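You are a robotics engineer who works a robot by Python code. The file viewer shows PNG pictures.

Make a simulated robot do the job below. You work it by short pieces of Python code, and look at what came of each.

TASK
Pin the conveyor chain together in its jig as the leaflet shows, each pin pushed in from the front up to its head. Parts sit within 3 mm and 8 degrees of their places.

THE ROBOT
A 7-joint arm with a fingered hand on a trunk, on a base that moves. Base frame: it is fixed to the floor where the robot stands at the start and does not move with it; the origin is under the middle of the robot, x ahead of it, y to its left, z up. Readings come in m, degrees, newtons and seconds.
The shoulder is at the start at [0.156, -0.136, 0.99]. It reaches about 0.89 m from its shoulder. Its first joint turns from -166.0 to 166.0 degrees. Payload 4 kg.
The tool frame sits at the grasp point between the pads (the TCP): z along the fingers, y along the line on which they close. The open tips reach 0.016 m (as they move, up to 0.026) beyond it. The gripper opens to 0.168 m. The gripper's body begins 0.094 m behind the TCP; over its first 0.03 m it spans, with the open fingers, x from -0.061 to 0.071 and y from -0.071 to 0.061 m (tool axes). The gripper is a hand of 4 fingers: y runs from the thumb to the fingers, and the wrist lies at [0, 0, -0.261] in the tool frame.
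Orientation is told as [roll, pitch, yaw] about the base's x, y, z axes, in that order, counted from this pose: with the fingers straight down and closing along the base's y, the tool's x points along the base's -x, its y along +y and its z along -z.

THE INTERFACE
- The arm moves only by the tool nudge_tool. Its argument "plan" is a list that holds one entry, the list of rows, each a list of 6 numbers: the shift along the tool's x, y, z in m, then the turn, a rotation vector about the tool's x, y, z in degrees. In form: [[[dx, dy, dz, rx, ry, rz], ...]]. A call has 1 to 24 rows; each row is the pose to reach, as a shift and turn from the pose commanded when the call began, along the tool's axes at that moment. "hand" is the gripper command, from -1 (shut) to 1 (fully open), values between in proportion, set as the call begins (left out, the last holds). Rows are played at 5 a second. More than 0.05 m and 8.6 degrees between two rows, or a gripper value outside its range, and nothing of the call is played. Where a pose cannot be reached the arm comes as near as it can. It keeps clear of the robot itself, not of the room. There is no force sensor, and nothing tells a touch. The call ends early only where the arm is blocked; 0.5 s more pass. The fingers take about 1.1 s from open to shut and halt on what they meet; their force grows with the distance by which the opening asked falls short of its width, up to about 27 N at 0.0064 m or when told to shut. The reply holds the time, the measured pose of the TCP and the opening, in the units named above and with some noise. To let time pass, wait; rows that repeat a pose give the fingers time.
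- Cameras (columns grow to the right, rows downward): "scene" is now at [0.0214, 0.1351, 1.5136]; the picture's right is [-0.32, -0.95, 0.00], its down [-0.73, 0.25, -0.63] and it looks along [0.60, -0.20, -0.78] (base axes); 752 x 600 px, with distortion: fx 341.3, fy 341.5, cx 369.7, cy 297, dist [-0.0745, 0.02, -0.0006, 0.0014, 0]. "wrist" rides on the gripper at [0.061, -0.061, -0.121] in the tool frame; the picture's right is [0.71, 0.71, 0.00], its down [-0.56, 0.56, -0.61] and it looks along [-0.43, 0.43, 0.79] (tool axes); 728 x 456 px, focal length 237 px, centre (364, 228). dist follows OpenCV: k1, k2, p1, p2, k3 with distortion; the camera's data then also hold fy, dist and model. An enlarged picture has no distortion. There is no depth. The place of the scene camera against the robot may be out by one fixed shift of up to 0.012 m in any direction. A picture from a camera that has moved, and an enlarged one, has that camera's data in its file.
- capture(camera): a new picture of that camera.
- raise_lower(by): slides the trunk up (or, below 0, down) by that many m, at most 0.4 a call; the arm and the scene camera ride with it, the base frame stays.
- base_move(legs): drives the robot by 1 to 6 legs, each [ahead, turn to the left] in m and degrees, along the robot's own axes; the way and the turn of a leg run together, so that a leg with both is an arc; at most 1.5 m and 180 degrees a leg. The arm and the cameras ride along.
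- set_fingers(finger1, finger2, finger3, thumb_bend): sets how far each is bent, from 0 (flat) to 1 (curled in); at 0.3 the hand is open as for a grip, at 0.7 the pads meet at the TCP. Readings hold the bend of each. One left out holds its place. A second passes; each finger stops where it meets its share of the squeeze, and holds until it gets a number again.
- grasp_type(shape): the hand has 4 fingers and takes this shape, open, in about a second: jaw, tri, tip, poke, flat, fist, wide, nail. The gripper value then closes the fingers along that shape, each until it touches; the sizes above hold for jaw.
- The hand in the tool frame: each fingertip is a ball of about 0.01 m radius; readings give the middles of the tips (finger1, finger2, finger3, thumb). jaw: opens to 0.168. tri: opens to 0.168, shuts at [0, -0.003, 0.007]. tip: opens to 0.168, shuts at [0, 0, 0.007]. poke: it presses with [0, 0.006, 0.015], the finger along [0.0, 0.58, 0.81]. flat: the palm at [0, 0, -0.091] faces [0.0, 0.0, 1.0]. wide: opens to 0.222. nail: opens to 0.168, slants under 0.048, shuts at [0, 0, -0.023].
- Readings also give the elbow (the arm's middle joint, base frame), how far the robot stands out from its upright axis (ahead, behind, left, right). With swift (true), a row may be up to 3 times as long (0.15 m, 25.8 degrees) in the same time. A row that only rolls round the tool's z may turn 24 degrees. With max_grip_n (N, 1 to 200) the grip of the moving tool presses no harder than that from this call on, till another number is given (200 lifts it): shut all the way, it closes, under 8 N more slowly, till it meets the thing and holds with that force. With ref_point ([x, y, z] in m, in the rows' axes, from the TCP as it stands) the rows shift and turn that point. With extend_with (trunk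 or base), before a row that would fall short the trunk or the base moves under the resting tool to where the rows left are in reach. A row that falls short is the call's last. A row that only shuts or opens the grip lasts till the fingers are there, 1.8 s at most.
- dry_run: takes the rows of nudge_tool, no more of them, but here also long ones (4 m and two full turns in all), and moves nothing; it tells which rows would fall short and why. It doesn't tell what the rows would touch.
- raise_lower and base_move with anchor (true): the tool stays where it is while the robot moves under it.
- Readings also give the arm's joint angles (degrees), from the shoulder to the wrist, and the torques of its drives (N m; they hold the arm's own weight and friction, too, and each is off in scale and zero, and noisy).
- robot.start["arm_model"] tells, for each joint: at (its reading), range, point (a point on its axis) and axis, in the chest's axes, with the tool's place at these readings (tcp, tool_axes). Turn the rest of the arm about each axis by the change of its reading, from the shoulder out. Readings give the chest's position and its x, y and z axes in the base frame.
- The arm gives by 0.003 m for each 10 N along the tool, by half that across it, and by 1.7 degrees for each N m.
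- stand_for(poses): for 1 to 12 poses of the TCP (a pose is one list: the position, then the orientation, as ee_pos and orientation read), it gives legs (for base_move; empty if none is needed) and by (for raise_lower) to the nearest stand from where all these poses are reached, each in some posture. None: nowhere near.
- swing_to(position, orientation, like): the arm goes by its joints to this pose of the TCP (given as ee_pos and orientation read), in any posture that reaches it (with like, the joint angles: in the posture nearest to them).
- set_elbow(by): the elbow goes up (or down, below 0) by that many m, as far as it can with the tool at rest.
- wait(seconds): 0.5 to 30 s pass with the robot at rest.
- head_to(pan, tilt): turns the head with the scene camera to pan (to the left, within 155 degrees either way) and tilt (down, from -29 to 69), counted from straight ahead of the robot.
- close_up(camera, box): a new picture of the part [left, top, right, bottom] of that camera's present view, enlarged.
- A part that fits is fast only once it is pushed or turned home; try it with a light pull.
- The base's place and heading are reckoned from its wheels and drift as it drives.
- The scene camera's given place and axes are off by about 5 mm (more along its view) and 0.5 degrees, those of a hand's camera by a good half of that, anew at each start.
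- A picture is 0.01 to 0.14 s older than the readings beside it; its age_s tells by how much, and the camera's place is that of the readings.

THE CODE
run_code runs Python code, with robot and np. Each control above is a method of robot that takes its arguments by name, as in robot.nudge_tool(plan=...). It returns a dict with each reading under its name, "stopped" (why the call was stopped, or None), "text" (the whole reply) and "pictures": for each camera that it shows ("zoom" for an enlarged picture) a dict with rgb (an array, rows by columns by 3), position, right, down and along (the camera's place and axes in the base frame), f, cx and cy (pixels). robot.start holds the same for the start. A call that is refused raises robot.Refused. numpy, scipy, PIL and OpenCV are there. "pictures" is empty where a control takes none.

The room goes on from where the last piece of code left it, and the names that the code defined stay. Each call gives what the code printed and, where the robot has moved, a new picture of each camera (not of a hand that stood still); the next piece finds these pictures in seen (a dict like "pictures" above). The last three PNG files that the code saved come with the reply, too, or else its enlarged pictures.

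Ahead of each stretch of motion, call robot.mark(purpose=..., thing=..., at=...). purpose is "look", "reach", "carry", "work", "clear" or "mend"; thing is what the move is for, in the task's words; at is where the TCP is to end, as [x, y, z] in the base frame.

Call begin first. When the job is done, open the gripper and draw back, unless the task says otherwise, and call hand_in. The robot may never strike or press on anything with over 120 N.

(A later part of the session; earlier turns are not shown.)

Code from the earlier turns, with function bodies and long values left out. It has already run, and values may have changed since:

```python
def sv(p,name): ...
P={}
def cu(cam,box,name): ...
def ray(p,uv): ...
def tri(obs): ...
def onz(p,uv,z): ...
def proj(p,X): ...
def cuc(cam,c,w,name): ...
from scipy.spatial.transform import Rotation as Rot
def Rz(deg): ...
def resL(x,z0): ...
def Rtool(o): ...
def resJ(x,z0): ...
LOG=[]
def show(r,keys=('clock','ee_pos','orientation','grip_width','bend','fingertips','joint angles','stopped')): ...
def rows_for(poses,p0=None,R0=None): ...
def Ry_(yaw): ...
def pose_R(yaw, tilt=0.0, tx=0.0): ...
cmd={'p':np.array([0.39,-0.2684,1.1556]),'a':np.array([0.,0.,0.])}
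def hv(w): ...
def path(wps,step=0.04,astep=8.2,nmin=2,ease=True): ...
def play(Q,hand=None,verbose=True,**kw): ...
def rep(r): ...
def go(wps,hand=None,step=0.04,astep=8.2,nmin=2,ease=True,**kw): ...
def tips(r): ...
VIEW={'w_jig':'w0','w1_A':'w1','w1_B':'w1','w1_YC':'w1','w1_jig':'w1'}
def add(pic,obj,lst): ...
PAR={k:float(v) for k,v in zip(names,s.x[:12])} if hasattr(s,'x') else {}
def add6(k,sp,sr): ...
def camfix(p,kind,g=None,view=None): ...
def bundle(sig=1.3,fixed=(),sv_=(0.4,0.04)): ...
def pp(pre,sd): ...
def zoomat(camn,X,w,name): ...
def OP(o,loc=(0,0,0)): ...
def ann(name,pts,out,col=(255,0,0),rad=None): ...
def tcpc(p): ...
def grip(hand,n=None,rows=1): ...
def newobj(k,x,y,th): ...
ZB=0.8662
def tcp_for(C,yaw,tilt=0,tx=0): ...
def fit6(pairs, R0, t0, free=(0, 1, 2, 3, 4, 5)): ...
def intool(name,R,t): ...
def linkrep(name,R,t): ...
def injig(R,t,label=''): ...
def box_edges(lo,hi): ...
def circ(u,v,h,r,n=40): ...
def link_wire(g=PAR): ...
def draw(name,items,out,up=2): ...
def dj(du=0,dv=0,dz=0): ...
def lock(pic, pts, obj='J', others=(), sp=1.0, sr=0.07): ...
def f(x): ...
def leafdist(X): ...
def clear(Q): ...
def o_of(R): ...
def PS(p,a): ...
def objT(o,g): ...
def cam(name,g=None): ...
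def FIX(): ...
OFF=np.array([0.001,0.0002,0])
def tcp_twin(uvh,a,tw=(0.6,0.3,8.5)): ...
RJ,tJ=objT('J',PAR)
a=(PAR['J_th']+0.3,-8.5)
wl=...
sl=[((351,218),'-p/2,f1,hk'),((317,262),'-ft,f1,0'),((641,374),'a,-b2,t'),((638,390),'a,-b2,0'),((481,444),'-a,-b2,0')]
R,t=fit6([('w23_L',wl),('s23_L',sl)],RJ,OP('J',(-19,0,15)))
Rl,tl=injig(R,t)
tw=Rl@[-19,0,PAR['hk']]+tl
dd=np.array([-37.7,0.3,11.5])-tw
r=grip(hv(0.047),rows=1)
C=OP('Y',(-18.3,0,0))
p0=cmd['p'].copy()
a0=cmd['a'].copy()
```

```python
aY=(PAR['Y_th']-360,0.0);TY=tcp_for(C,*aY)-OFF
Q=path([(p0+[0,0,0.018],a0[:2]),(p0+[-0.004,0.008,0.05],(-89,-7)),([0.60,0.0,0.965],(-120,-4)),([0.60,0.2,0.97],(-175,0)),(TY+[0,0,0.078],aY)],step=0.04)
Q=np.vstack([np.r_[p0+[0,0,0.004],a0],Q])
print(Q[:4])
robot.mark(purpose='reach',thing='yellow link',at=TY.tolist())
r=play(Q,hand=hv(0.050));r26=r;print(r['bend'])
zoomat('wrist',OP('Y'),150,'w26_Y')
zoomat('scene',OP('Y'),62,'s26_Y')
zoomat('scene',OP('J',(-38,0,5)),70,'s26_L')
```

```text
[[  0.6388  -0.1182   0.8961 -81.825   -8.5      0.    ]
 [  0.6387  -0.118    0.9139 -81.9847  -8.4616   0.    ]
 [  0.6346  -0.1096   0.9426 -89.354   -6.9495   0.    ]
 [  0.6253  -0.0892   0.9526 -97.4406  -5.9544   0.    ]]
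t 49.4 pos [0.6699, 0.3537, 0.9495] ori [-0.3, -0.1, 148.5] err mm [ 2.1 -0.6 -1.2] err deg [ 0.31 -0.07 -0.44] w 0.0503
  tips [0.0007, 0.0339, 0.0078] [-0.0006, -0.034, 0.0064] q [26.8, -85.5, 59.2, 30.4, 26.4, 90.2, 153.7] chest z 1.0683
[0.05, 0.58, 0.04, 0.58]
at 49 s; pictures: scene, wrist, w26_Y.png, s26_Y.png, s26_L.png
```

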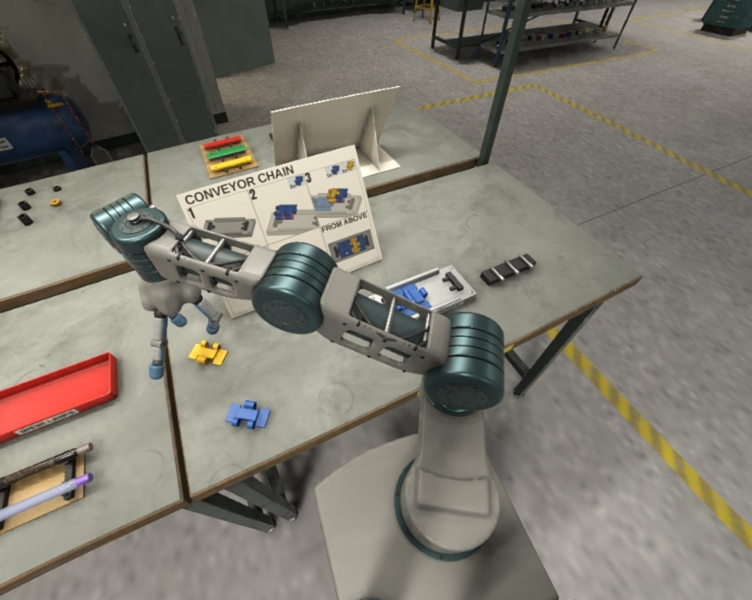

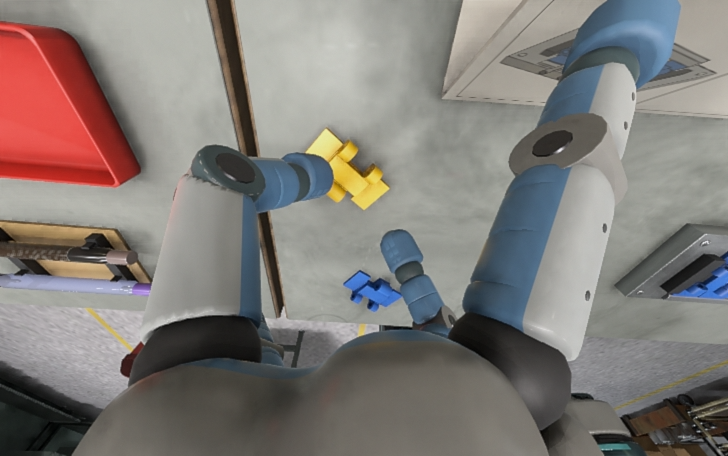

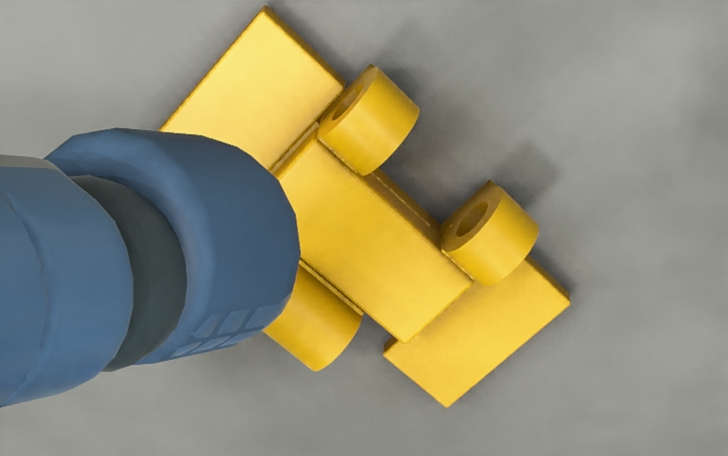

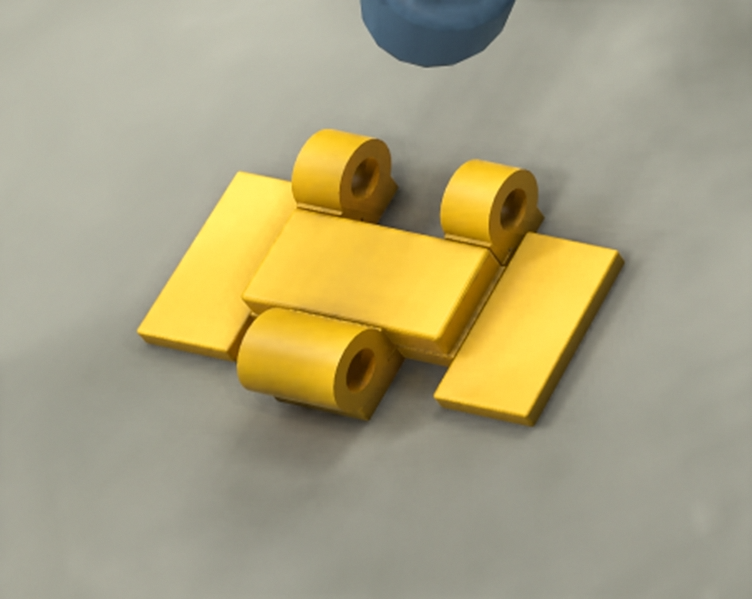

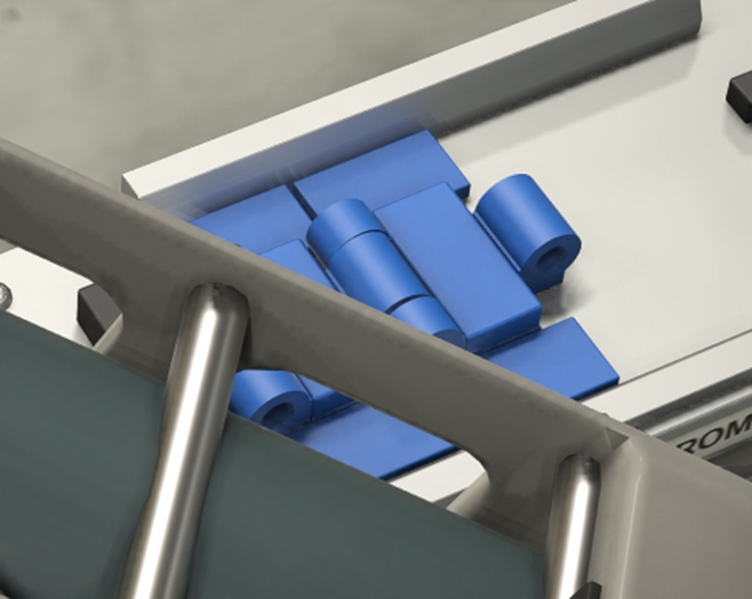

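```python
VIEW.update(w26_Y='w26',s26_Y='s26',s26_L='s26')
add('w26_Y','Y',[((265,9),'-a,-b2,t'),((344,87),'-a,-b1,t'),((571,302),'-a,b2,t'),((447,408),'a,b2,t'),((384,355),'a,b1,t'),((315,138),'-c,-d,h'),((473,283),'-c,d,h'),((406,343),'c,d,h'),((345,102),'-p/2,-f2,hk'),((472,218),'-p/2,f1,hk')])
add('s26_Y','Y',[((239,171),'-a,-b2,t'),((137,331),'a,-b2,t'),((434,398),'a,b1,t'),((528,418),'a,b2,t'),((617,250),'-a,b2,t'),((528,232),'-a,b1,t'),((364,178),'-p/2,-f1,hk'),((513,209),'-p/2,f2,hk'),((361,369),'p/2,e,hk')])
zoomat('scene',OP('C'),70,'s26_C');zoomat('scene',OP('H',(0,0,15)),66,'s26_H');zoomat('wrist',OP('C'),122,'w26_C')
VIEW.update(s26_C='s26',s26_H='s26',w26_C='w26')
```

```text
at 49 s; pictures: s26_C.png, s26_H.png, w26_C.png
```

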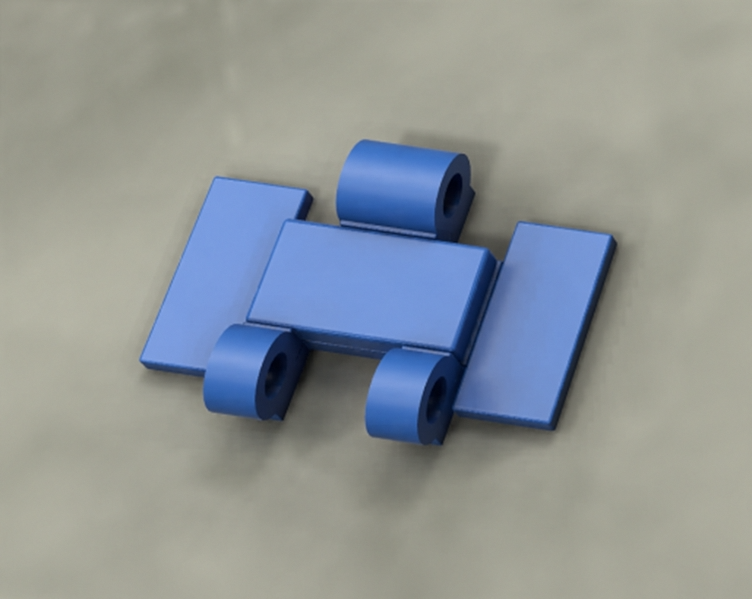

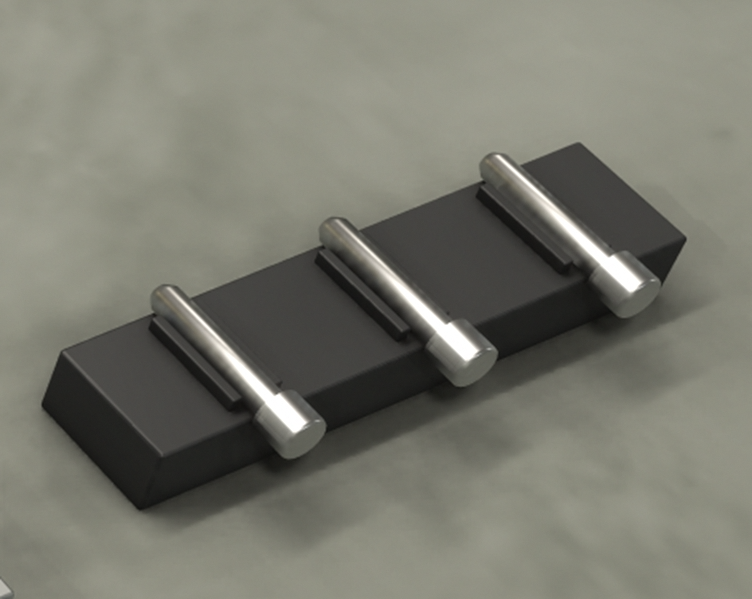

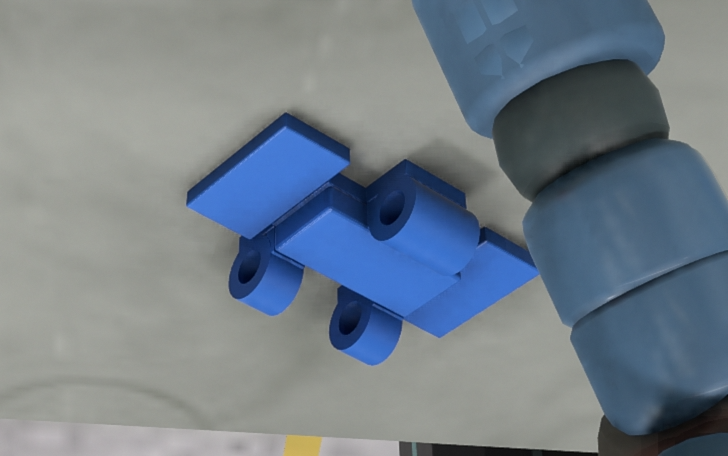

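```python
add('s26_C','C',[((216,177),'a,b2,t'),((306,190),'a,b1,t'),((140,359),'-a,b2,t'),((518,221),'a,-b1,t'),((612,234),'a,-b2,t'),((549,422),'-a,-b2,t'),((454,409),'-a,-b1,t'),((454,194),'p/2,-e,hk'),((276,374),'-p/2,f1,hk'),((436,399),'-p/2,-f2,hk')])
add('w26_C','C',[((285,126),'a,b2,t'),((350,163),'a,b1,t'),((187,206),'-a,b2,t'),((440,338),'-a,-b2,t'),((392,208),'p/2,e,hk'),((249,267),'-p/2,f2,hk'),((350,318),'-p/2,-f1,hk')])
add('s26_H','H',[((62,350),'-Hl,Hw,Hh'),((578,142),'Hl,Hw,Hh'),((686,238),'Hl,-Hw,Hh'),((161,457),'-Hl,-Hw,Hh'),((42,404),'-Hl,Hw,0'),((141,509),'-Hl,-Hw,0'),((303,439),'u1,-ve,hp'),((474,368),'u2,-ve,hp'),((638,299),'u3,-ve,hp'),((165,297),'u1,vt,hp'),((333,230),'u2,vt,hp'),((493,165),'u3,vt,hp')])
x=OP('J',(-19,0,0))*1000;newobj('L2',x[0],x[1],-82)
add('s26_L','L2',[((293,181),'-a,b2,t'),((427,129),'a,b2,t'),((470,184),'a,b1,t'),((573,316),'a,-b1,t'),((618,377),'a,-b2,t'),((549,260),'p/2,-e,hk'),((445,181),'c,d,h'),((541,305),'c,-d,h')])
add('s26_L','J',[((122,175),'-ru,r3,rh')])
sd=bundle(fixed=FIX(),sv_=(0.7,0.05))
for pre in ['G_','S_','W_','w26_','s26_','J_','C_','Y_','H_']: pp(pre,sd)
injig(*objT('L2',PAR),'L2')
print({k:round(PAR[k],1) for k in 'p hk Hl Hw Hh hp ve vt u1 u2 u3'.split()})
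r=robot.set_fingers(finger1=0.5);LOG.append(r);rep(r);print(r['bend'],r['fingertips'])
print(tcpc(P['w26_Y'])[0]-cmd['p'])
```

```text
rms 1.13 worst [('s_C', '-c,-d,h', array([-0.4,  7. ])), ('w1_jig', 's1,-sw,sh', array([ 1.3, -6.1])), ('w19_A', '-p/2,-f2,hk', array([ 5.3, -2.8])), ('w1_YC', '-p/2,-f1,hk', array([ 2.8, -4.2])), ('s_B', '-c,d,h', array([-4.4,  0.2]))]
G_ G_x=-0.08(0.55) G_y=-0.78(0.56) G_th=-0.10(0.04)
S_ S_0=1.32(1.13) S_1=-8.34(0.75) S_2=-5.29(1.22) S_3=-0.33(0.04) S_4=-0.55(0.07) S_5=-0.32(0.06)
W_ W_0=1.78(0.38) W_1=-0.50(0.38) W_2=0.87(0.45) W_3=-0.15(0.04) W_4=0.32(0.06) W_5=0.01(0.07)
w26_ w26_0=-0.38(0.60) w26_1=-0.03(0.58) w26_2=0.67(0.44) w26_3=-0.00(0.05) w26_4=0.03(0.05) w26_5=-0.03(0.04)
s26_ s26_0=0.03(0.52) s26_1=-0.11(0.53) s26_2=0.50(0.39) s26_3=-0.01(0.03) s26_4=0.02(0.04) s26_5=-0.01(0.03)
J_ J_x=646.26(0.56) J_y=-154.55(0.56) J_th=-82.15(0.08)
C_ C_x=485.15(0.72) C_y=292.15(0.72) C_th=-26.64(0.11)
Y_ Y_x=653.71(0.70) Y_y=364.25(0.70) Y_th=148.92(0.11)
H_ H_x=662.84(0.77) H_y=-415.08(0.77) H_th=-82.14(0.10)
L2 in jig: origin [-18.93   0.09   0.  ] twin [-37.93   0.01  11.5 ] single [ 0.07  0.17 11.5 ] rot [0.  0.  0.2]
{'p': 38.0, 'hk': 11.5, 'Hl': 79.6, 'Hw': 18.6, 'Hh': 18.9, 'hp': 24.2, 've': 31.9, 'vt': 18.4, 'u1': -51.2, 'u2': -0.5, 'u3': 49.5}
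t 50.6 pos [0.6701, 0.3539, 0.9492] ori [-0.3, -0.1, 148.7] err mm [ 2.3 -0.4 -1.5] err deg [ 0.31 -0.07 -0.24] w 0.0911
  tips [0.0007, 0.0339, 0.0078] [-0.0006, -0.034, 0.0064] q [26.8, -85.5, 59.1, 30.4, 26.3, 90.1, 153.6] chest z 1.0682
[0.24, 0.58, 0.04, 0.58] [[0.1011, 0.0003, 0.0047], [0.0007, 0.0339, 0.0078], [-0.1235, 0.0001, -0.0124], [-0.0006, -0.034, 0.0064]]
[ 0.0028 -0.0007 -0.0022]
at 51 s; pictures: scene, wrist
```

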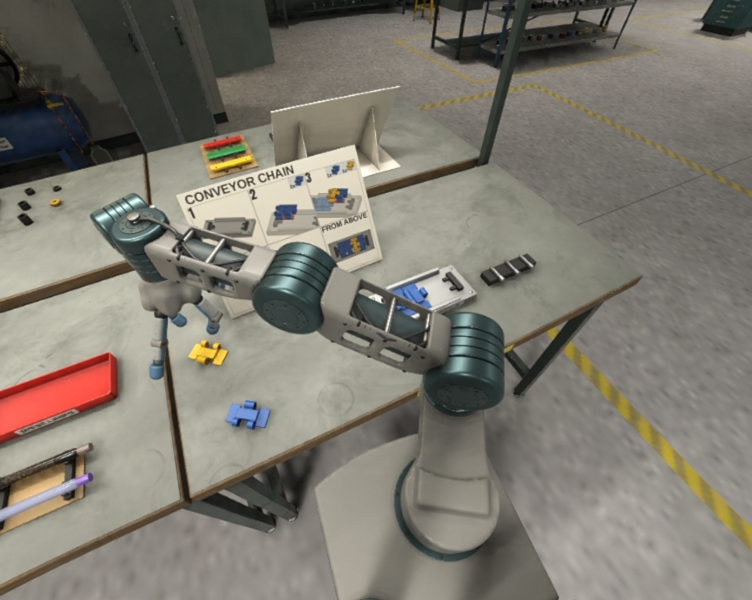

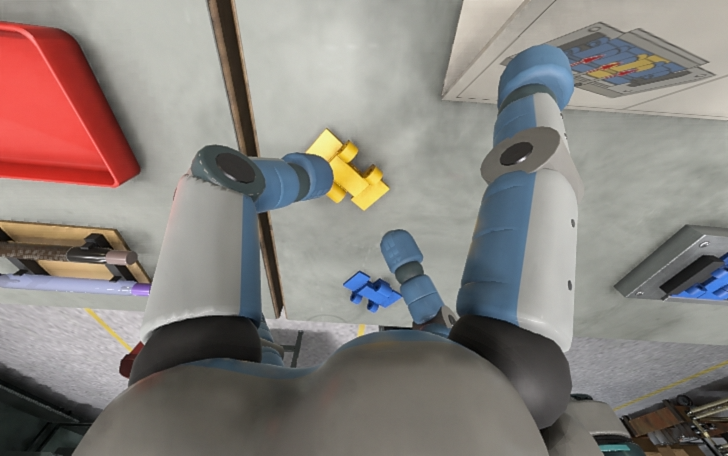

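```python
C=OP('Y',(-18.3,0,0));C[2]=ZB
aY=(PAR['Y_th']-360+0.25,0.0);OFF=np.array([0.0018,-0.0003,0]);TY=tcp_for(C,*aY)-OFF
r=go([(TY+[0,0,0.043],aY)],step=0.015,max_grip_n=200);print(r['bend'],r['fingertips'])
```

```text
t 52.0 pos [0.6702, 0.3557, 0.915] ori [-0.3, -0.1, 148.7] err mm [ 2.6  0.6 -0.7] err deg [ 0.31 -0.07 -0.47] w 0.0693
  tips [0.0007, 0.0339, 0.0078] [-0.0006, -0.034, 0.0064] q [30.1, -89.1, 67.0, 22.6, 27.6, 90.1, 152.6] chest z 1.0682
[0.38, 0.58, 0.04, 0.58] [[0.0768, 0.0001, 0.0113], [0.0007, 0.0339, 0.0078], [-0.1235, 0.0001, -0.0124], [-0.0006, -0.034, 0.0064]]
at 52 s; pictures: scene, wrist
```

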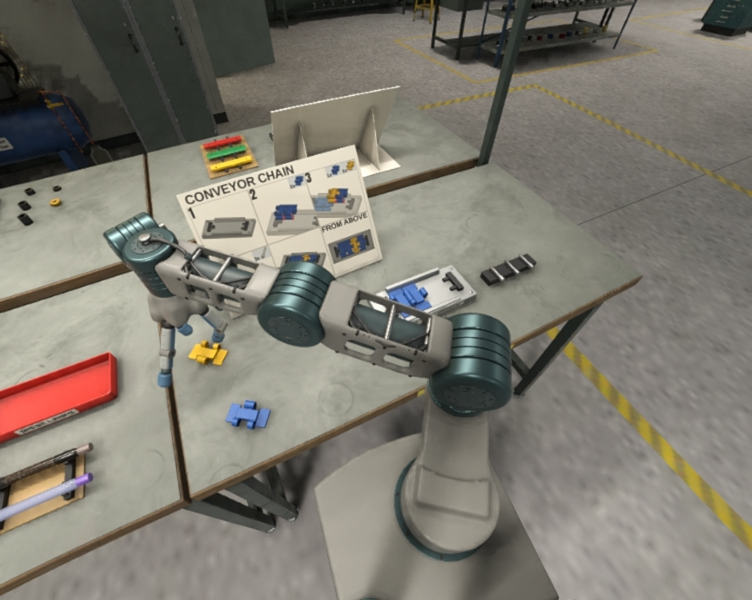

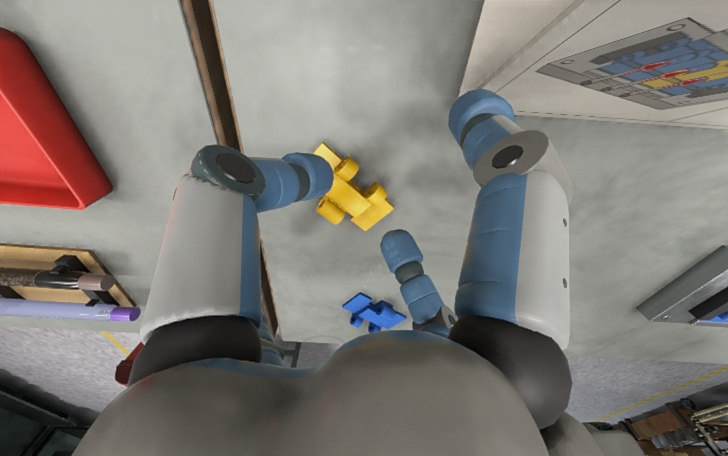

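```python
r=robot.set_fingers(finger1=0.55);LOG.append(r);rep(r);print(r['bend'],r['fingertips'])
cu('wrist',[265,125,445,245],'w27_Y')
print(tcpc(P['w27_Y'])[0]-cmd['p'])
```

```text
t 53.3 pos [0.6701, 0.3557, 0.915] ori [-0.3, 0.0, 148.7] err mm [ 2.5  0.6 -0.7] err deg [ 0.26 -0.15 -0.47] w 0.0413
  tips [0.0007, 0.0339, 0.0078] [-0.0006, -0.034, 0.0064] q [30.1, -89.1, 67.0, 22.6, 27.6, 90.1, 152.6] chest z 1.0682
[0.53, 0.58, 0.04, 0.58] [[0.045, -0.0007, 0.0081], [0.0007, 0.0339, 0.0078], [-0.1235, 0.0001, -0.0124], [-0.0006, -0.034, 0.0064]]
[ 0.0038  0.0011 -0.0008]
at 53 s; pictures: scene, wrist, w27_Y.png
```

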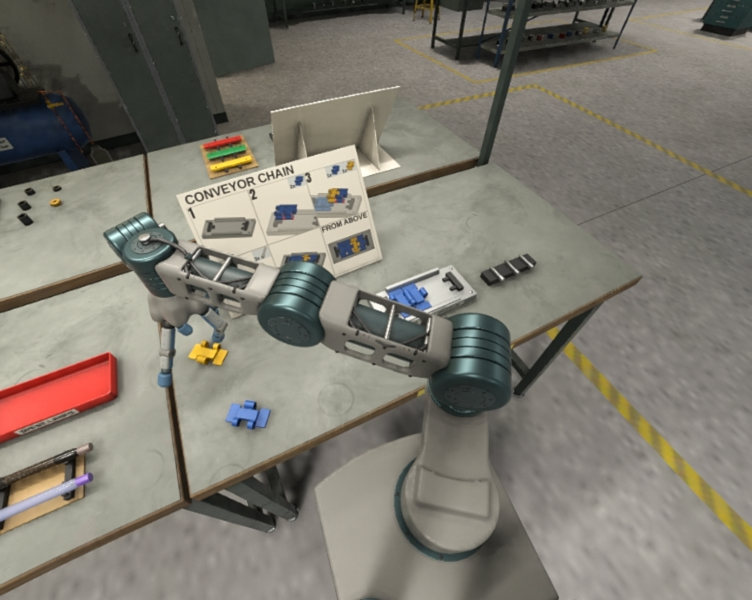

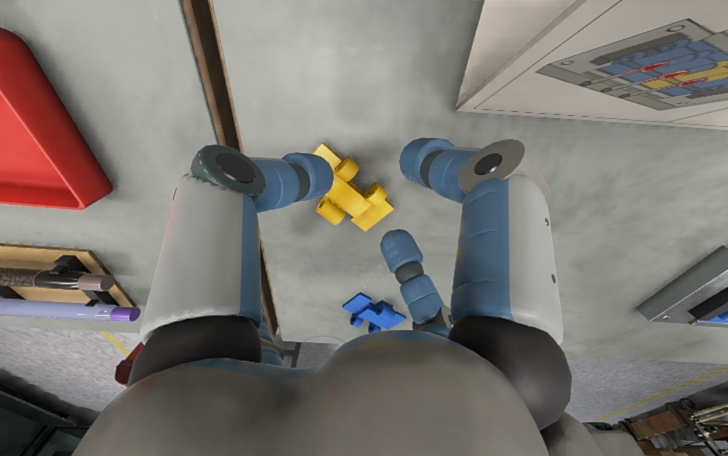

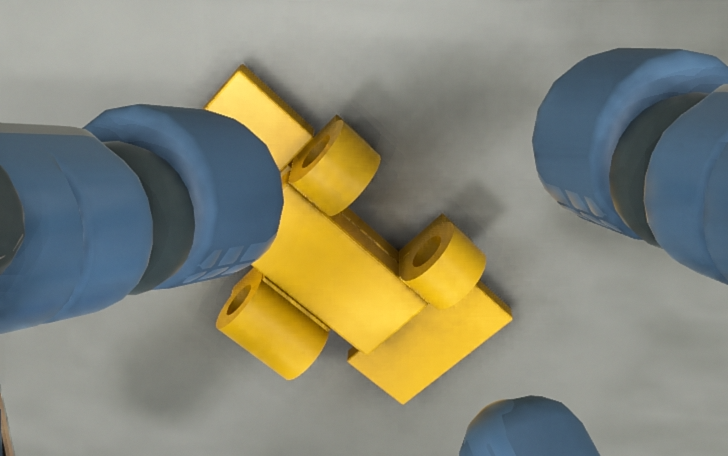

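```python
l=[((243,68),'-a,-b2,t'),((513,318),'-a,b2,t'),((403,404),'a,b2,t'),((348,361),'a,b1,t'),((427,304),'-c,d,h'),((367,354),'c,d,h'),((316,151),'-p/2,-f2,hk'),((427,250),'-p/2,f1,hk'),((239,299),'p/2,-e,hk')]
R,t=fit6([('w27_Y',l)],*objT('Y',PAR),free=(0,1,2,5));Rl,tl=linkrep('w27_Y',R,t)
tw=Rl@[-19,0,PAR['hk']]+tl*1000
dlt=tcpc(P['w27_Y'])[1]@(tw-[0.3,0,9.2])/1000;print(dlt,cmd['p']+dlt,TY)
T=cmd['p']+dlt;T[2]=0.8727
Q=np.array([np.r_[T+(cmd['p']-T)*[fxy,fxy,0]+[0,0,dz],aY[0],0,0] for fxy,dz in ((0.4,0.036),(0,0.025),(0,0.014),(0,0.006),(0,0.0015),(0,0))])
r=play(Q,max_grip_n=15);r28=r;print(r['joint torques'],r['bend'])
cu('wrist',[245,150,445,275],'w28_Y')
zoomat('scene',T,75,'s28_Y')
```

```text
fit rms 0.8
  link in tool: origin [-19.4   1.9  62.4] twin axis [-0.4  1.9 50.9] rot [-0.3 -0.1 -0.1]
[-0.0014 -0.001  -0.0418] [0.6661 0.3541 0.8739] [0.6676 0.3551 0.8727]
t 54.8 pos [0.67, 0.3554, 0.8737] ori [-0.3, -0.1, 148.7] err mm [3.9 1.3 1. ] err deg [ 0.31 -0.07 -0.47] w 0.0388
  tips [0.0007, 0.0339, 0.0078] [-0.0006, -0.034, 0.0064] q [33.0, -92.2, 76.2, 13.5, 29.0, 90.1, 151.4] chest z 1.0682
[0.55, -0.21, -20.2, -6.21, 0.09, -0.12, -0.08] [0.55, 0.58, 0.04, 0.58]
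at 55 s; pictures: scene, wrist, w28_Y.png, s28_Y.png
```

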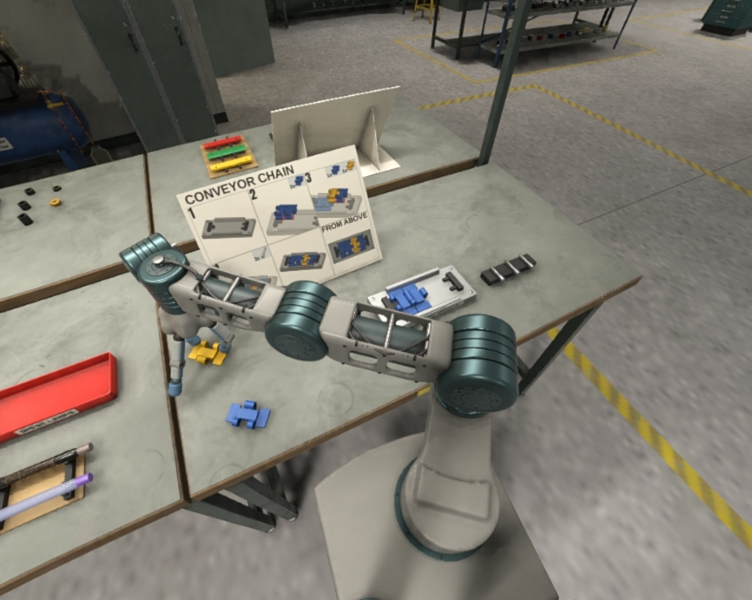

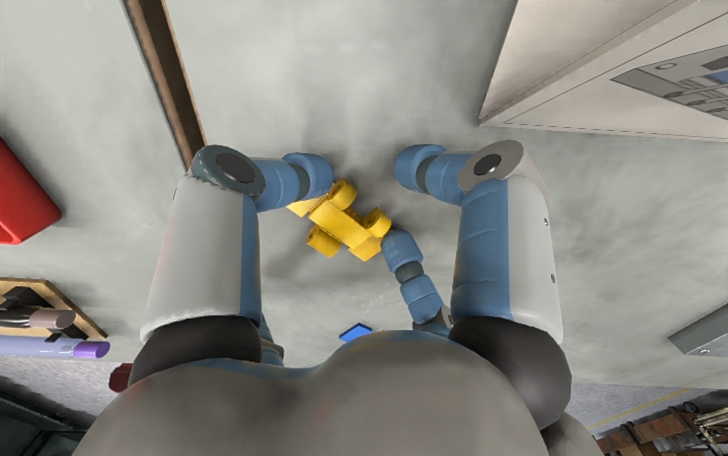

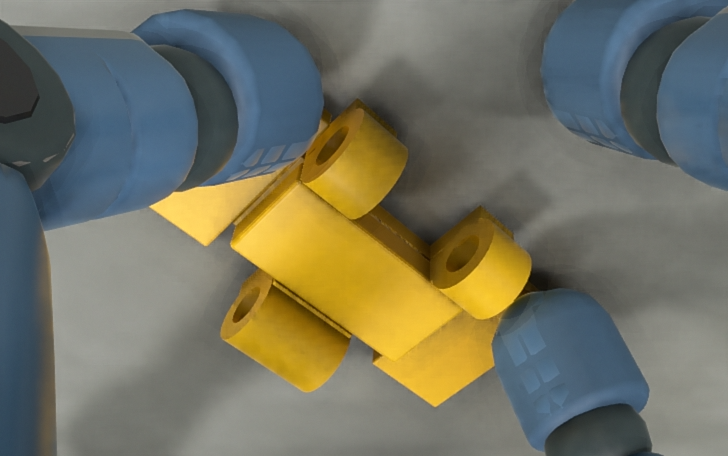

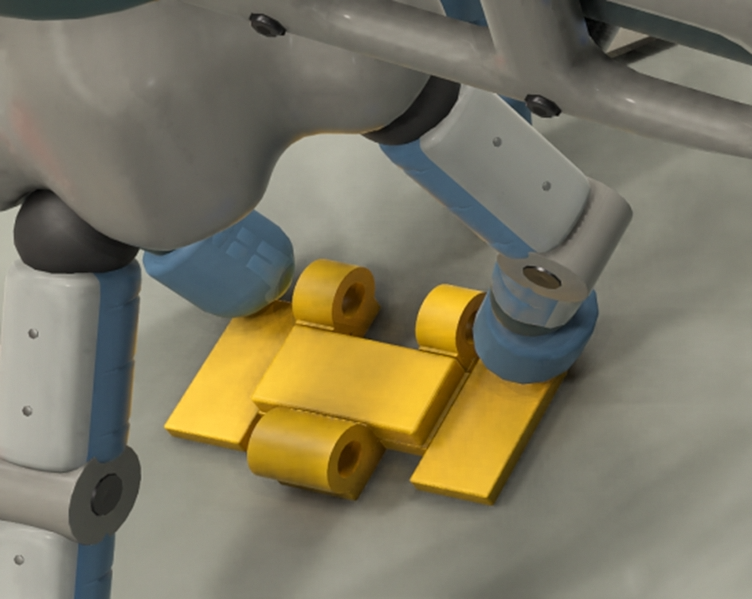

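```python
r=robot.set_fingers(finger2=0.75,thumb_bend=0.75);LOG.append(r);rep(r);print(r['bend'],r['fingertips'],r['joint torques'])
cu('wrist',[245,150,445,275],'w29_Y')
```

```text
t 55.9 pos [0.6693, 0.3568, 0.8767] ori [-0.8, 0.0, 148.7] err mm [3.2 2.7 4. ] err deg [ 0.69 -0.41 -0.47] w 0.0338
  tips [0.0, 0.0318, 0.0103] [0.0007, -0.0255, 0.0115] q [33.3, -92.4, 76.0, 13.1, 29.0, 90.1, 151.4] chest z 1.0683
[0.55, 0.59, 0.04, 0.67] [[0.0409, 0.0002, 0.0066], [0.0, 0.0318, 0.0103], [-0.1235, 0.0001, -0.0124], [0.0007, -0.0255, 0.0115]] [0.63, -0.26, -16.26, -4.52, 0.07, 0.26, -0.08]
at 56 s; pictures: scene, wrist, w29_Y.png
```

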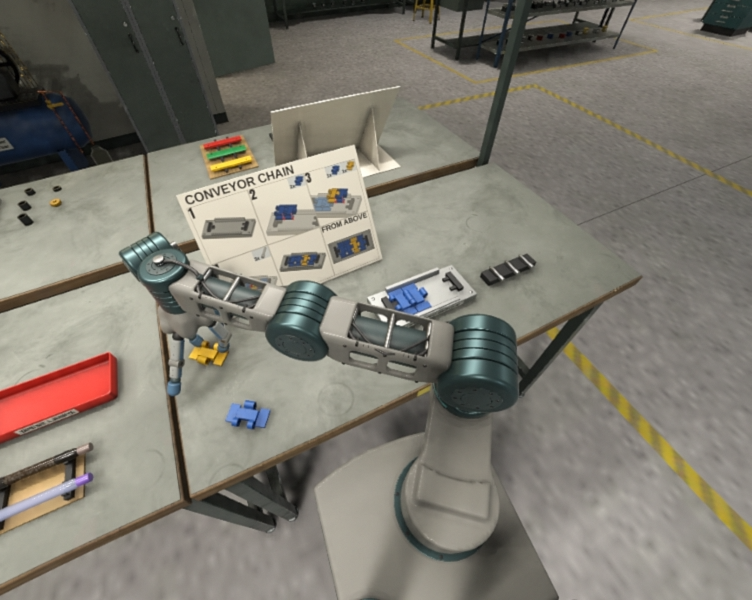

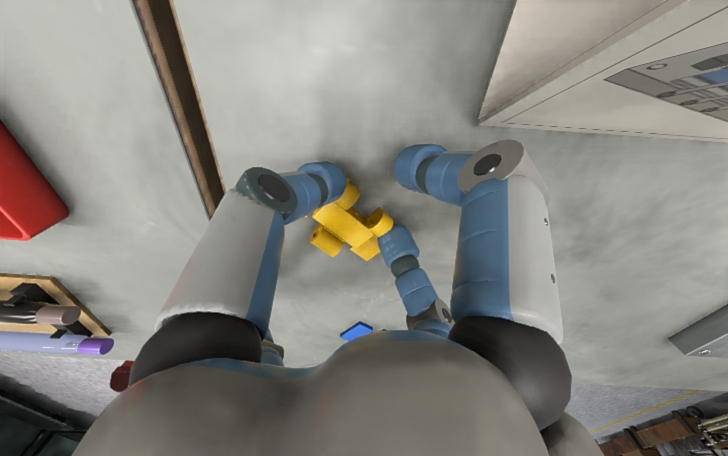

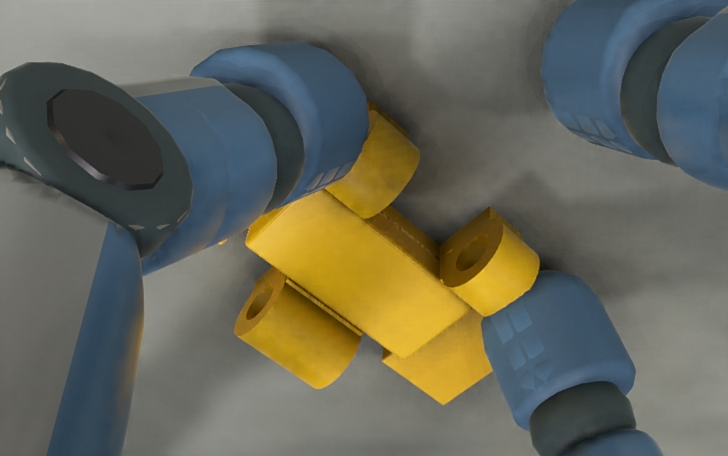

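```python
D=Rot.from_rotvec([0.28,-0.10,-0.35],degrees=True).as_matrix()
cmd['p']=cmd['p']+[0.0032,0.001,0.0003];cmd['R']=D@cmd['R']
OFF=np.zeros(3)
p0=cmd['p'].copy();aY=(PAR['Y_th']-360,0.0)
robot.mark(purpose='carry',thing='yellow link',at=OP('J',(0,0,20)).tolist())
Q=np.array([np.r_[p0+d,aY[0],0,0] for d in ([0,0,0.002],[0,0,0.005],[0,0,0.009],[-0.002,0,0.014],[-0.006,0,0.019],[-0.010,0,0.022])])
r=play(Q);r30=r;print(r['bend'],r['fingertips'],r['joint torques'])
cu('wrist',[245,150,445,275],'w30_Y')
zoomat('scene',cmd['p'],75,'s30_Y')
```

```text
t 57.4 pos [0.6599, 0.3553, 0.8962] ori [0.1, 0.2, 149.0] err mm [0.6 0.2 1.2] err deg [-0.19 -0.12  0.08] w 0.0336
  tips [-0.0002, 0.0311, 0.0102] [0.0002, -0.0231, 0.0129] q [32.9, -93.2, 70.4, 19.9, 29.9, 89.6, 151.3] chest z 1.0683
[0.55, 0.58, 0.04, 0.69] [[0.0409, 0.0002, 0.0066], [-0.0002, 0.0311, 0.0102], [-0.1235, 0.0001, -0.0124], [0.0002, -0.0231, 0.0129]] [-0.35, 0.68, -20.05, -5.75, 0.04, -0.08, -0.01]
at 57 s; pictures: scene, wrist, w30_Y.png, s30_Y.png
```

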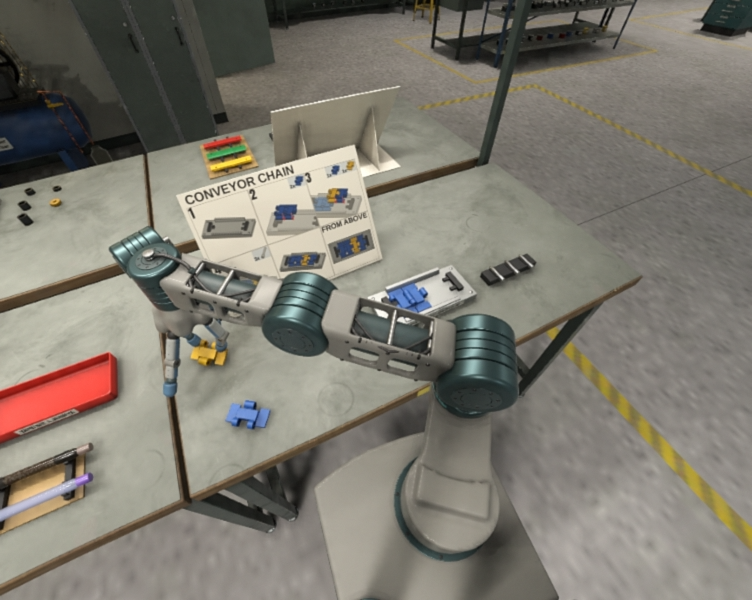

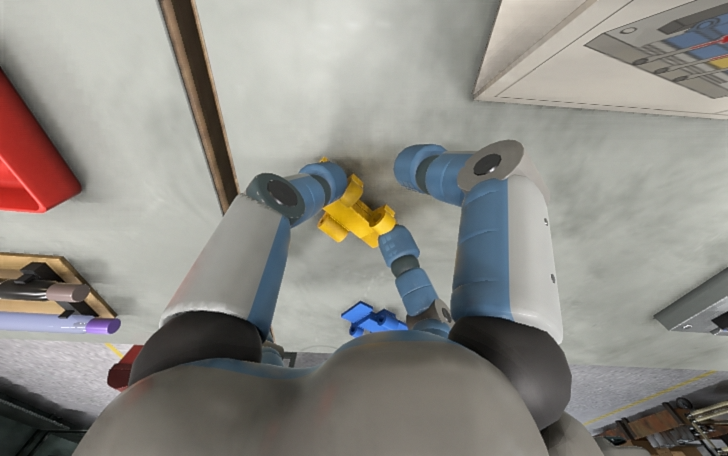

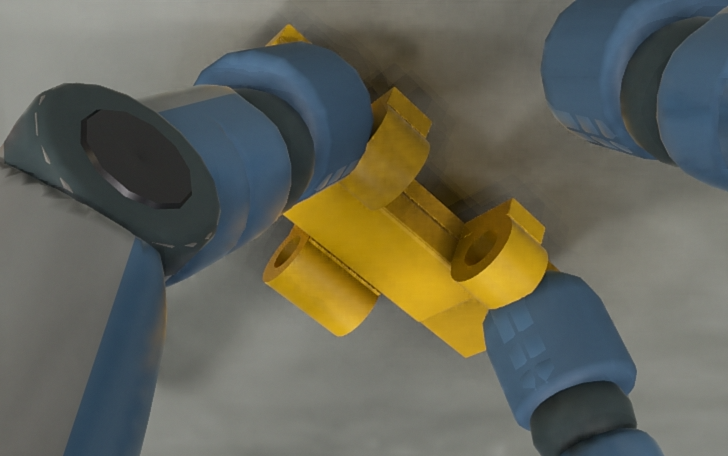

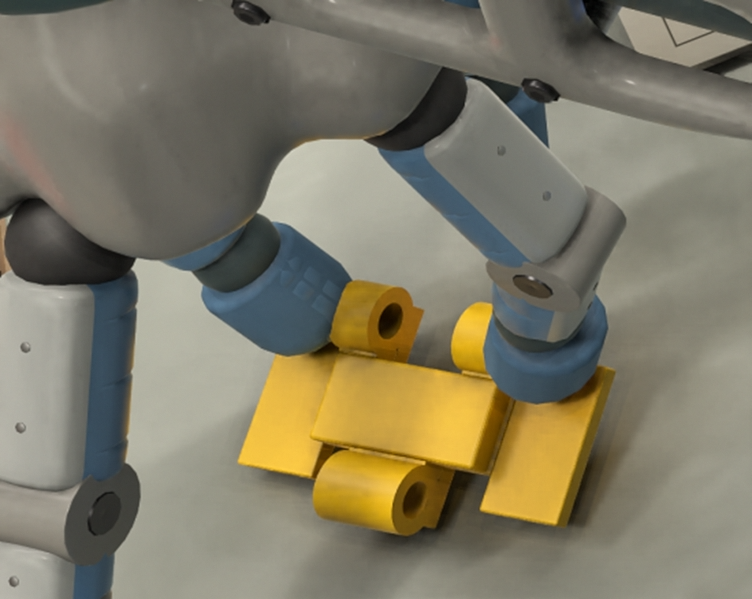

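```python
a=(PAR['J_th'],-4.0)
T=tcp_twin((3.0,0.2,11.5+29),a)
p0=cmd['p'].copy()
Q=path([(p0+[-0.045,-0.005,0.008],(aY[0]+2,0)),([0.595,0.29,0.95],(-195,0)),([0.595,0.10,0.965],(-150,-1)),([0.625,-0.09,0.955],(-100,-3)),(T,a)],step=0.035)
print(len(Q),clear(Q[3:]));print(Q[:5])
d=robot.dry_run(plan=[rows_for([(x[:3],pose_R(*x[3:])) for x in Q])]);print(d['text'])
if 'every row' in d['text'] and len(Q)<=24:
    r=play(Q,hand=-1);r31=r;print(r['bend'],r['fingertips'])
    cu('wrist',[270,90,470,260],'w31_L')
    zoomat('scene',OP('J',(0,0,18)),75,'s31_L')
```

```text
19 0.088
[[   0.6403    0.3543    0.8964 -210.7737    0.        0.    ]
 [   0.6098    0.3463    0.9076 -208.001     0.        0.    ]
 [   0.5995    0.3227    0.9309 -202.4681    0.        0.    ]
 [   0.5951    0.2937    0.9491 -195.8562    0.        0.    ]
 [   0.595     0.2593    0.9548 -187.8277   -0.0501    0.    ]]
every row is in reach
fingertips at the last pose, as now bent (base frame): [[0.642, -0.117, 0.912], [0.679, -0.154, 0.911], [0.664, -0.279, 0.944], [0.624, -0.162, 0.909]]
t 61.9 pos [0.6466, -0.1573, 0.921] ori [-0.1, -4.3, -82.1] err mm [0.  0.2 0.3] err deg [-0.31  0.06  0.04] w 0.0114
  tips [-0.0004, 0.0343, 0.0112] [0.0001, -0.0191, 0.0106] q [92.2, -97.6, 29.4, 87.7, 9.4, 62.5, -10.9] chest z 1.068
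[0.27, 0.57, 0.27, 0.69] [[0.097, -0.0001, 0.0044], [-0.0004, 0.0343, 0.0112], [-0.0968, 0.0006, 0.0053], [0.0001, -0.0191, 0.0106]]
at 62 s; pictures: scene, wrist, w31_L.png, s31_L.png
```

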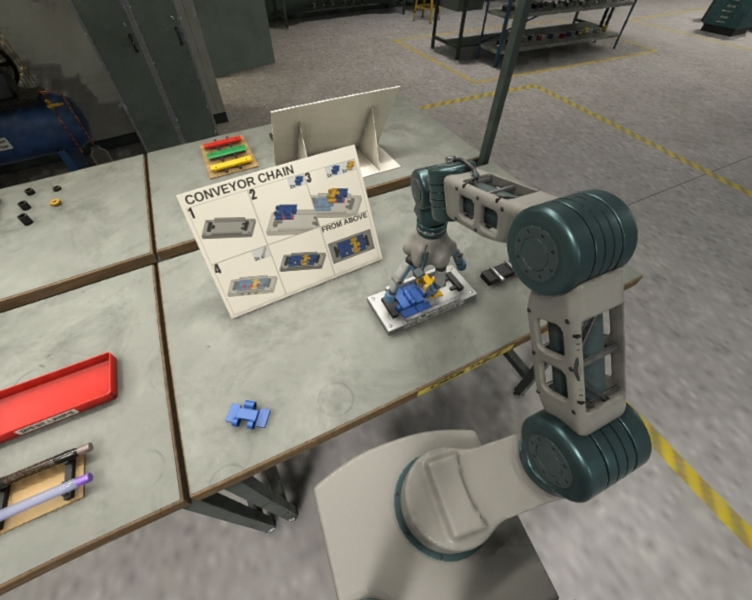

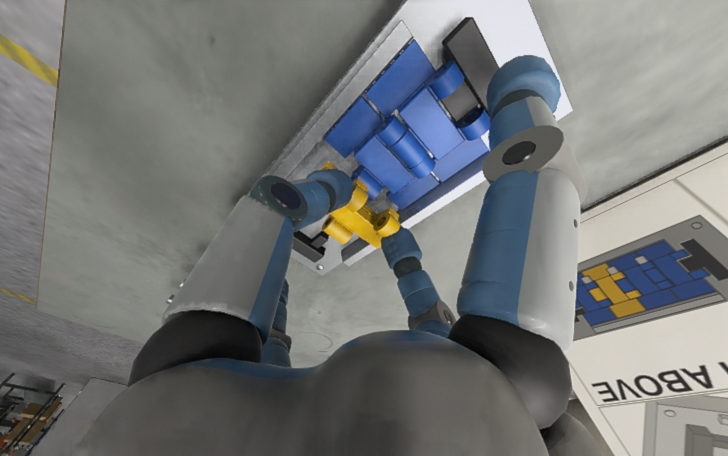

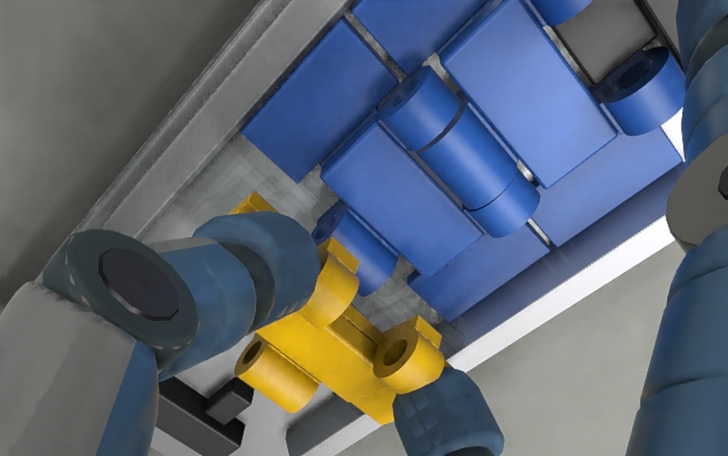

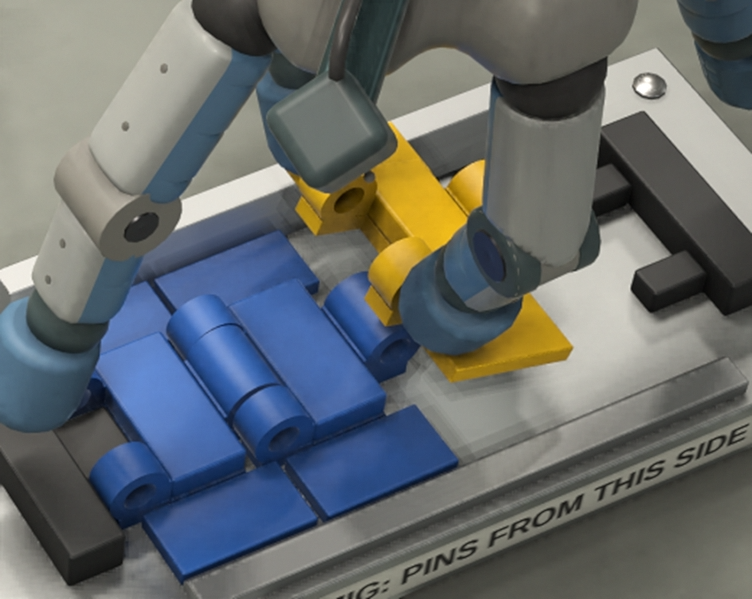

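```python
r=robot.set_fingers(finger1=0,finger3=0);LOG.append(r);rep(r);r32=r;print(r['bend'],r['fingertips'])
cu('wrist',[290,110,450,260],'w32_L')
zoomat('scene',OP('J',(0,0,18)),70,'s32_L')
```

```text
t 62.8 pos [0.6465, -0.1572, 0.9211] ori [-0.1, -4.2, -82.1] err mm [-0.1  0.3  0.4] err deg [-0.21  0.07  0.04] w 0.1052
  tips [-0.0004, 0.0343, 0.0112] [0.0, -0.0198, 0.0118] q [92.2, -97.7, 29.4, 87.7, 9.4, 62.5, -10.8] chest z 1.068
[0.11, 0.57, 0.11, 0.69] [[0.1177, 0.0004, -0.0071], [-0.0004, 0.0343, 0.0112], [-0.1176, 0.0003, -0.0071], [0.0, -0.0198, 0.0118]]
at 63 s; pictures: scene, wrist, w32_L.png, s32_L.png
```

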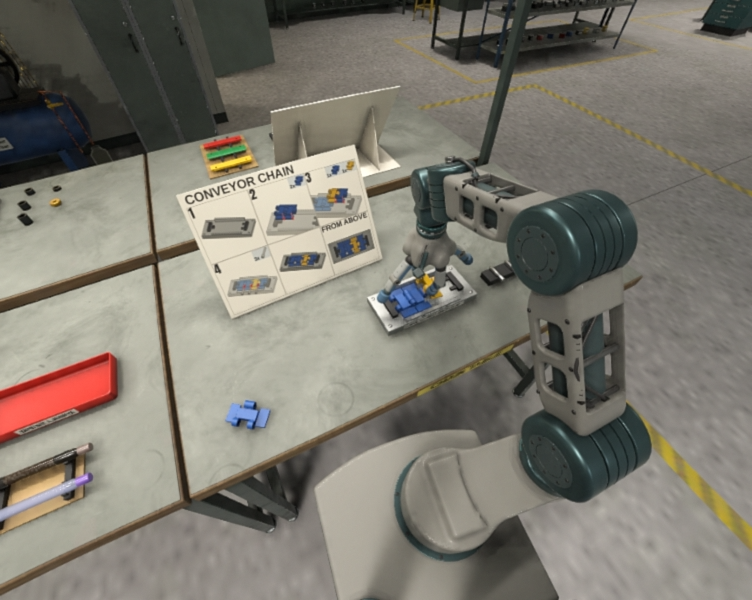

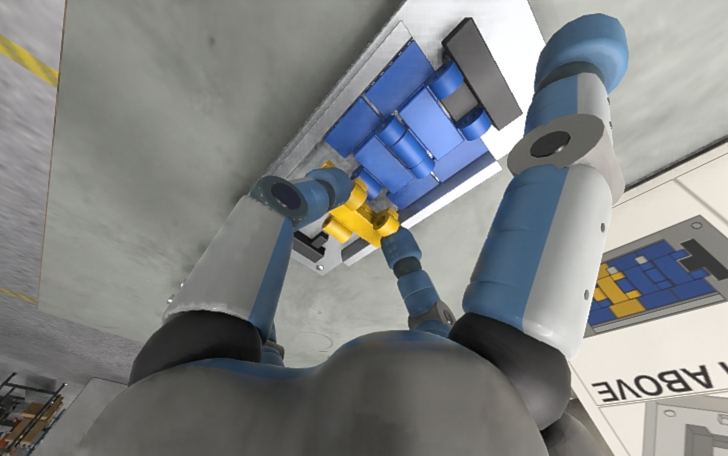

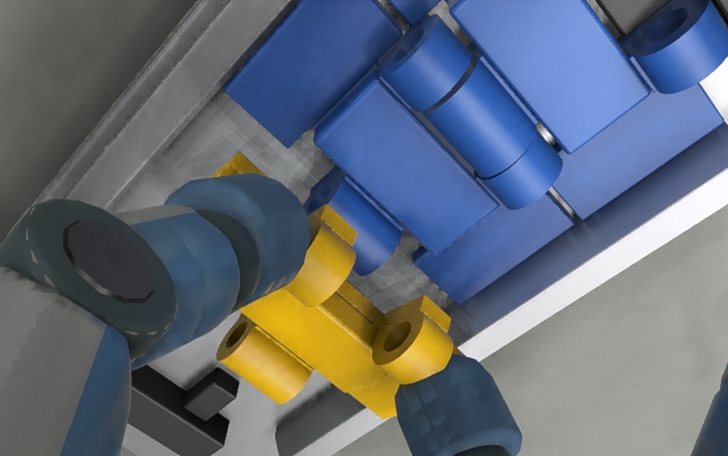

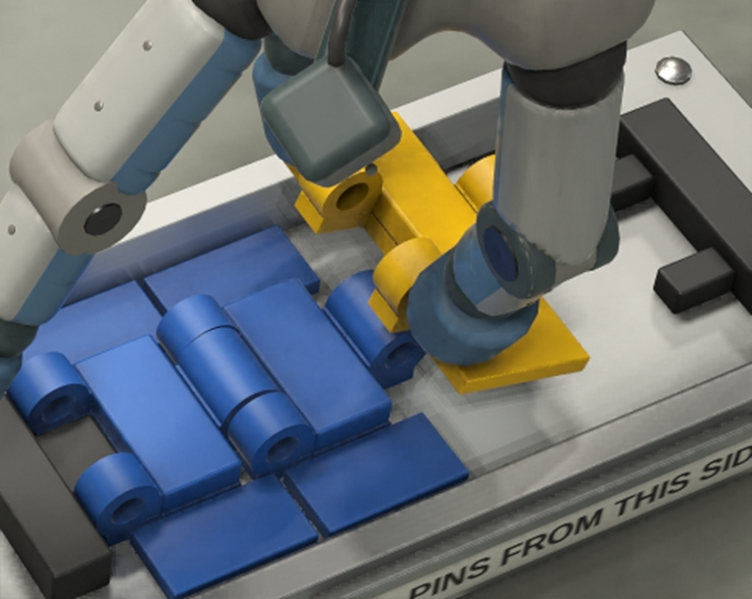

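```python
lock('w32_L',[((224,90),'a,-b2,t'),((287,148),'a,-b1,t'),((403,33),'-a,-b1,t'),((376,78),'-c,-d,h'),((314,140),'c,-d,h'),((499,204),'-c,d,h'),((435,254),'c,d,h'),((459,304),'a,b2,t'),((574,224),'-a,b2,t')],'L2')
lock('s32_L',[((145,279),'-a,b2,t'),((277,224),'a,b2,t'),((320,281),'a,b1,t'),((422,412),'a,-b1,t'),((470,472),'a,-b2,t'),((327,534),'-a,-b2,t'),((282,449),'-p/2,-f2,hk'),((399,352),'p/2,-e,hk')],'L2')
wl=[((398,336),'-p/2,f1,hk'),((235,333),'p/2,-e,hk'),((240,311),'c,-d,h'),((239,152),'-a,-b2,0'),((384,419),'a,b2,t'),((327,204),'-ft,-f2,0'),((357,233),'-ft,-f1,0'),((424,294),'-ft,f1,0'),((451,319),'-ft,f2,0')]
sl=[((352,196),'-p/2,f1,hk'),((316,234),'-ft,f1,0'),((589,356),'a,-b2,t'),((583,370),'a,-b2,0'),((461,393),'-a,-b2,0'),((397,111),'a,b2,t')]
RJ,tJ=objT('J',PAR)
R,t=fit6([('w32_L',wl),('s32_L',sl)],RJ,OP('J',(19,5,20)));Rl,tl=injig(R,t);linkrep('w32_L',R,t)
injig(*objT('L2',PAR),'L2')
print('nose corner',Rl@[24,0,0]+tl,'body corner',Rl@[-9.8,0,0]+tl)
```

```text
lock w32_L [ 2.07  0.73  0.08  0.02 -0.02 -0.02] rms 0.69
  lock s32_L [ 0.18 -0.27  0.11  0.   -0.01 -0.02] rms 1.31
  fit rms 3.84
 in jig: origin [16.99  9.02 18.13] twin [ 2.35  8.56 34.82] single [38.58  8.97 23.34] rot [ 1.3 17.6  0.4]
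  link in tool: origin [-11.7  10.4  32.1] twin axis [ 1.7  9.9 14.3] rot [-1.4 21.9 -0.6]
L2 in jig: origin [-18.93   0.09   0.  ] twin [-37.93   0.01  11.5 ] single [ 0.07  0.17 11.5 ] rot [0.  0.  0.2]
nose corner [39.8666  9.2752 10.876 ] body corner [ 7.6482  8.9091 21.0878]
at 63 s; pictures: none, as the robot has not moved
```

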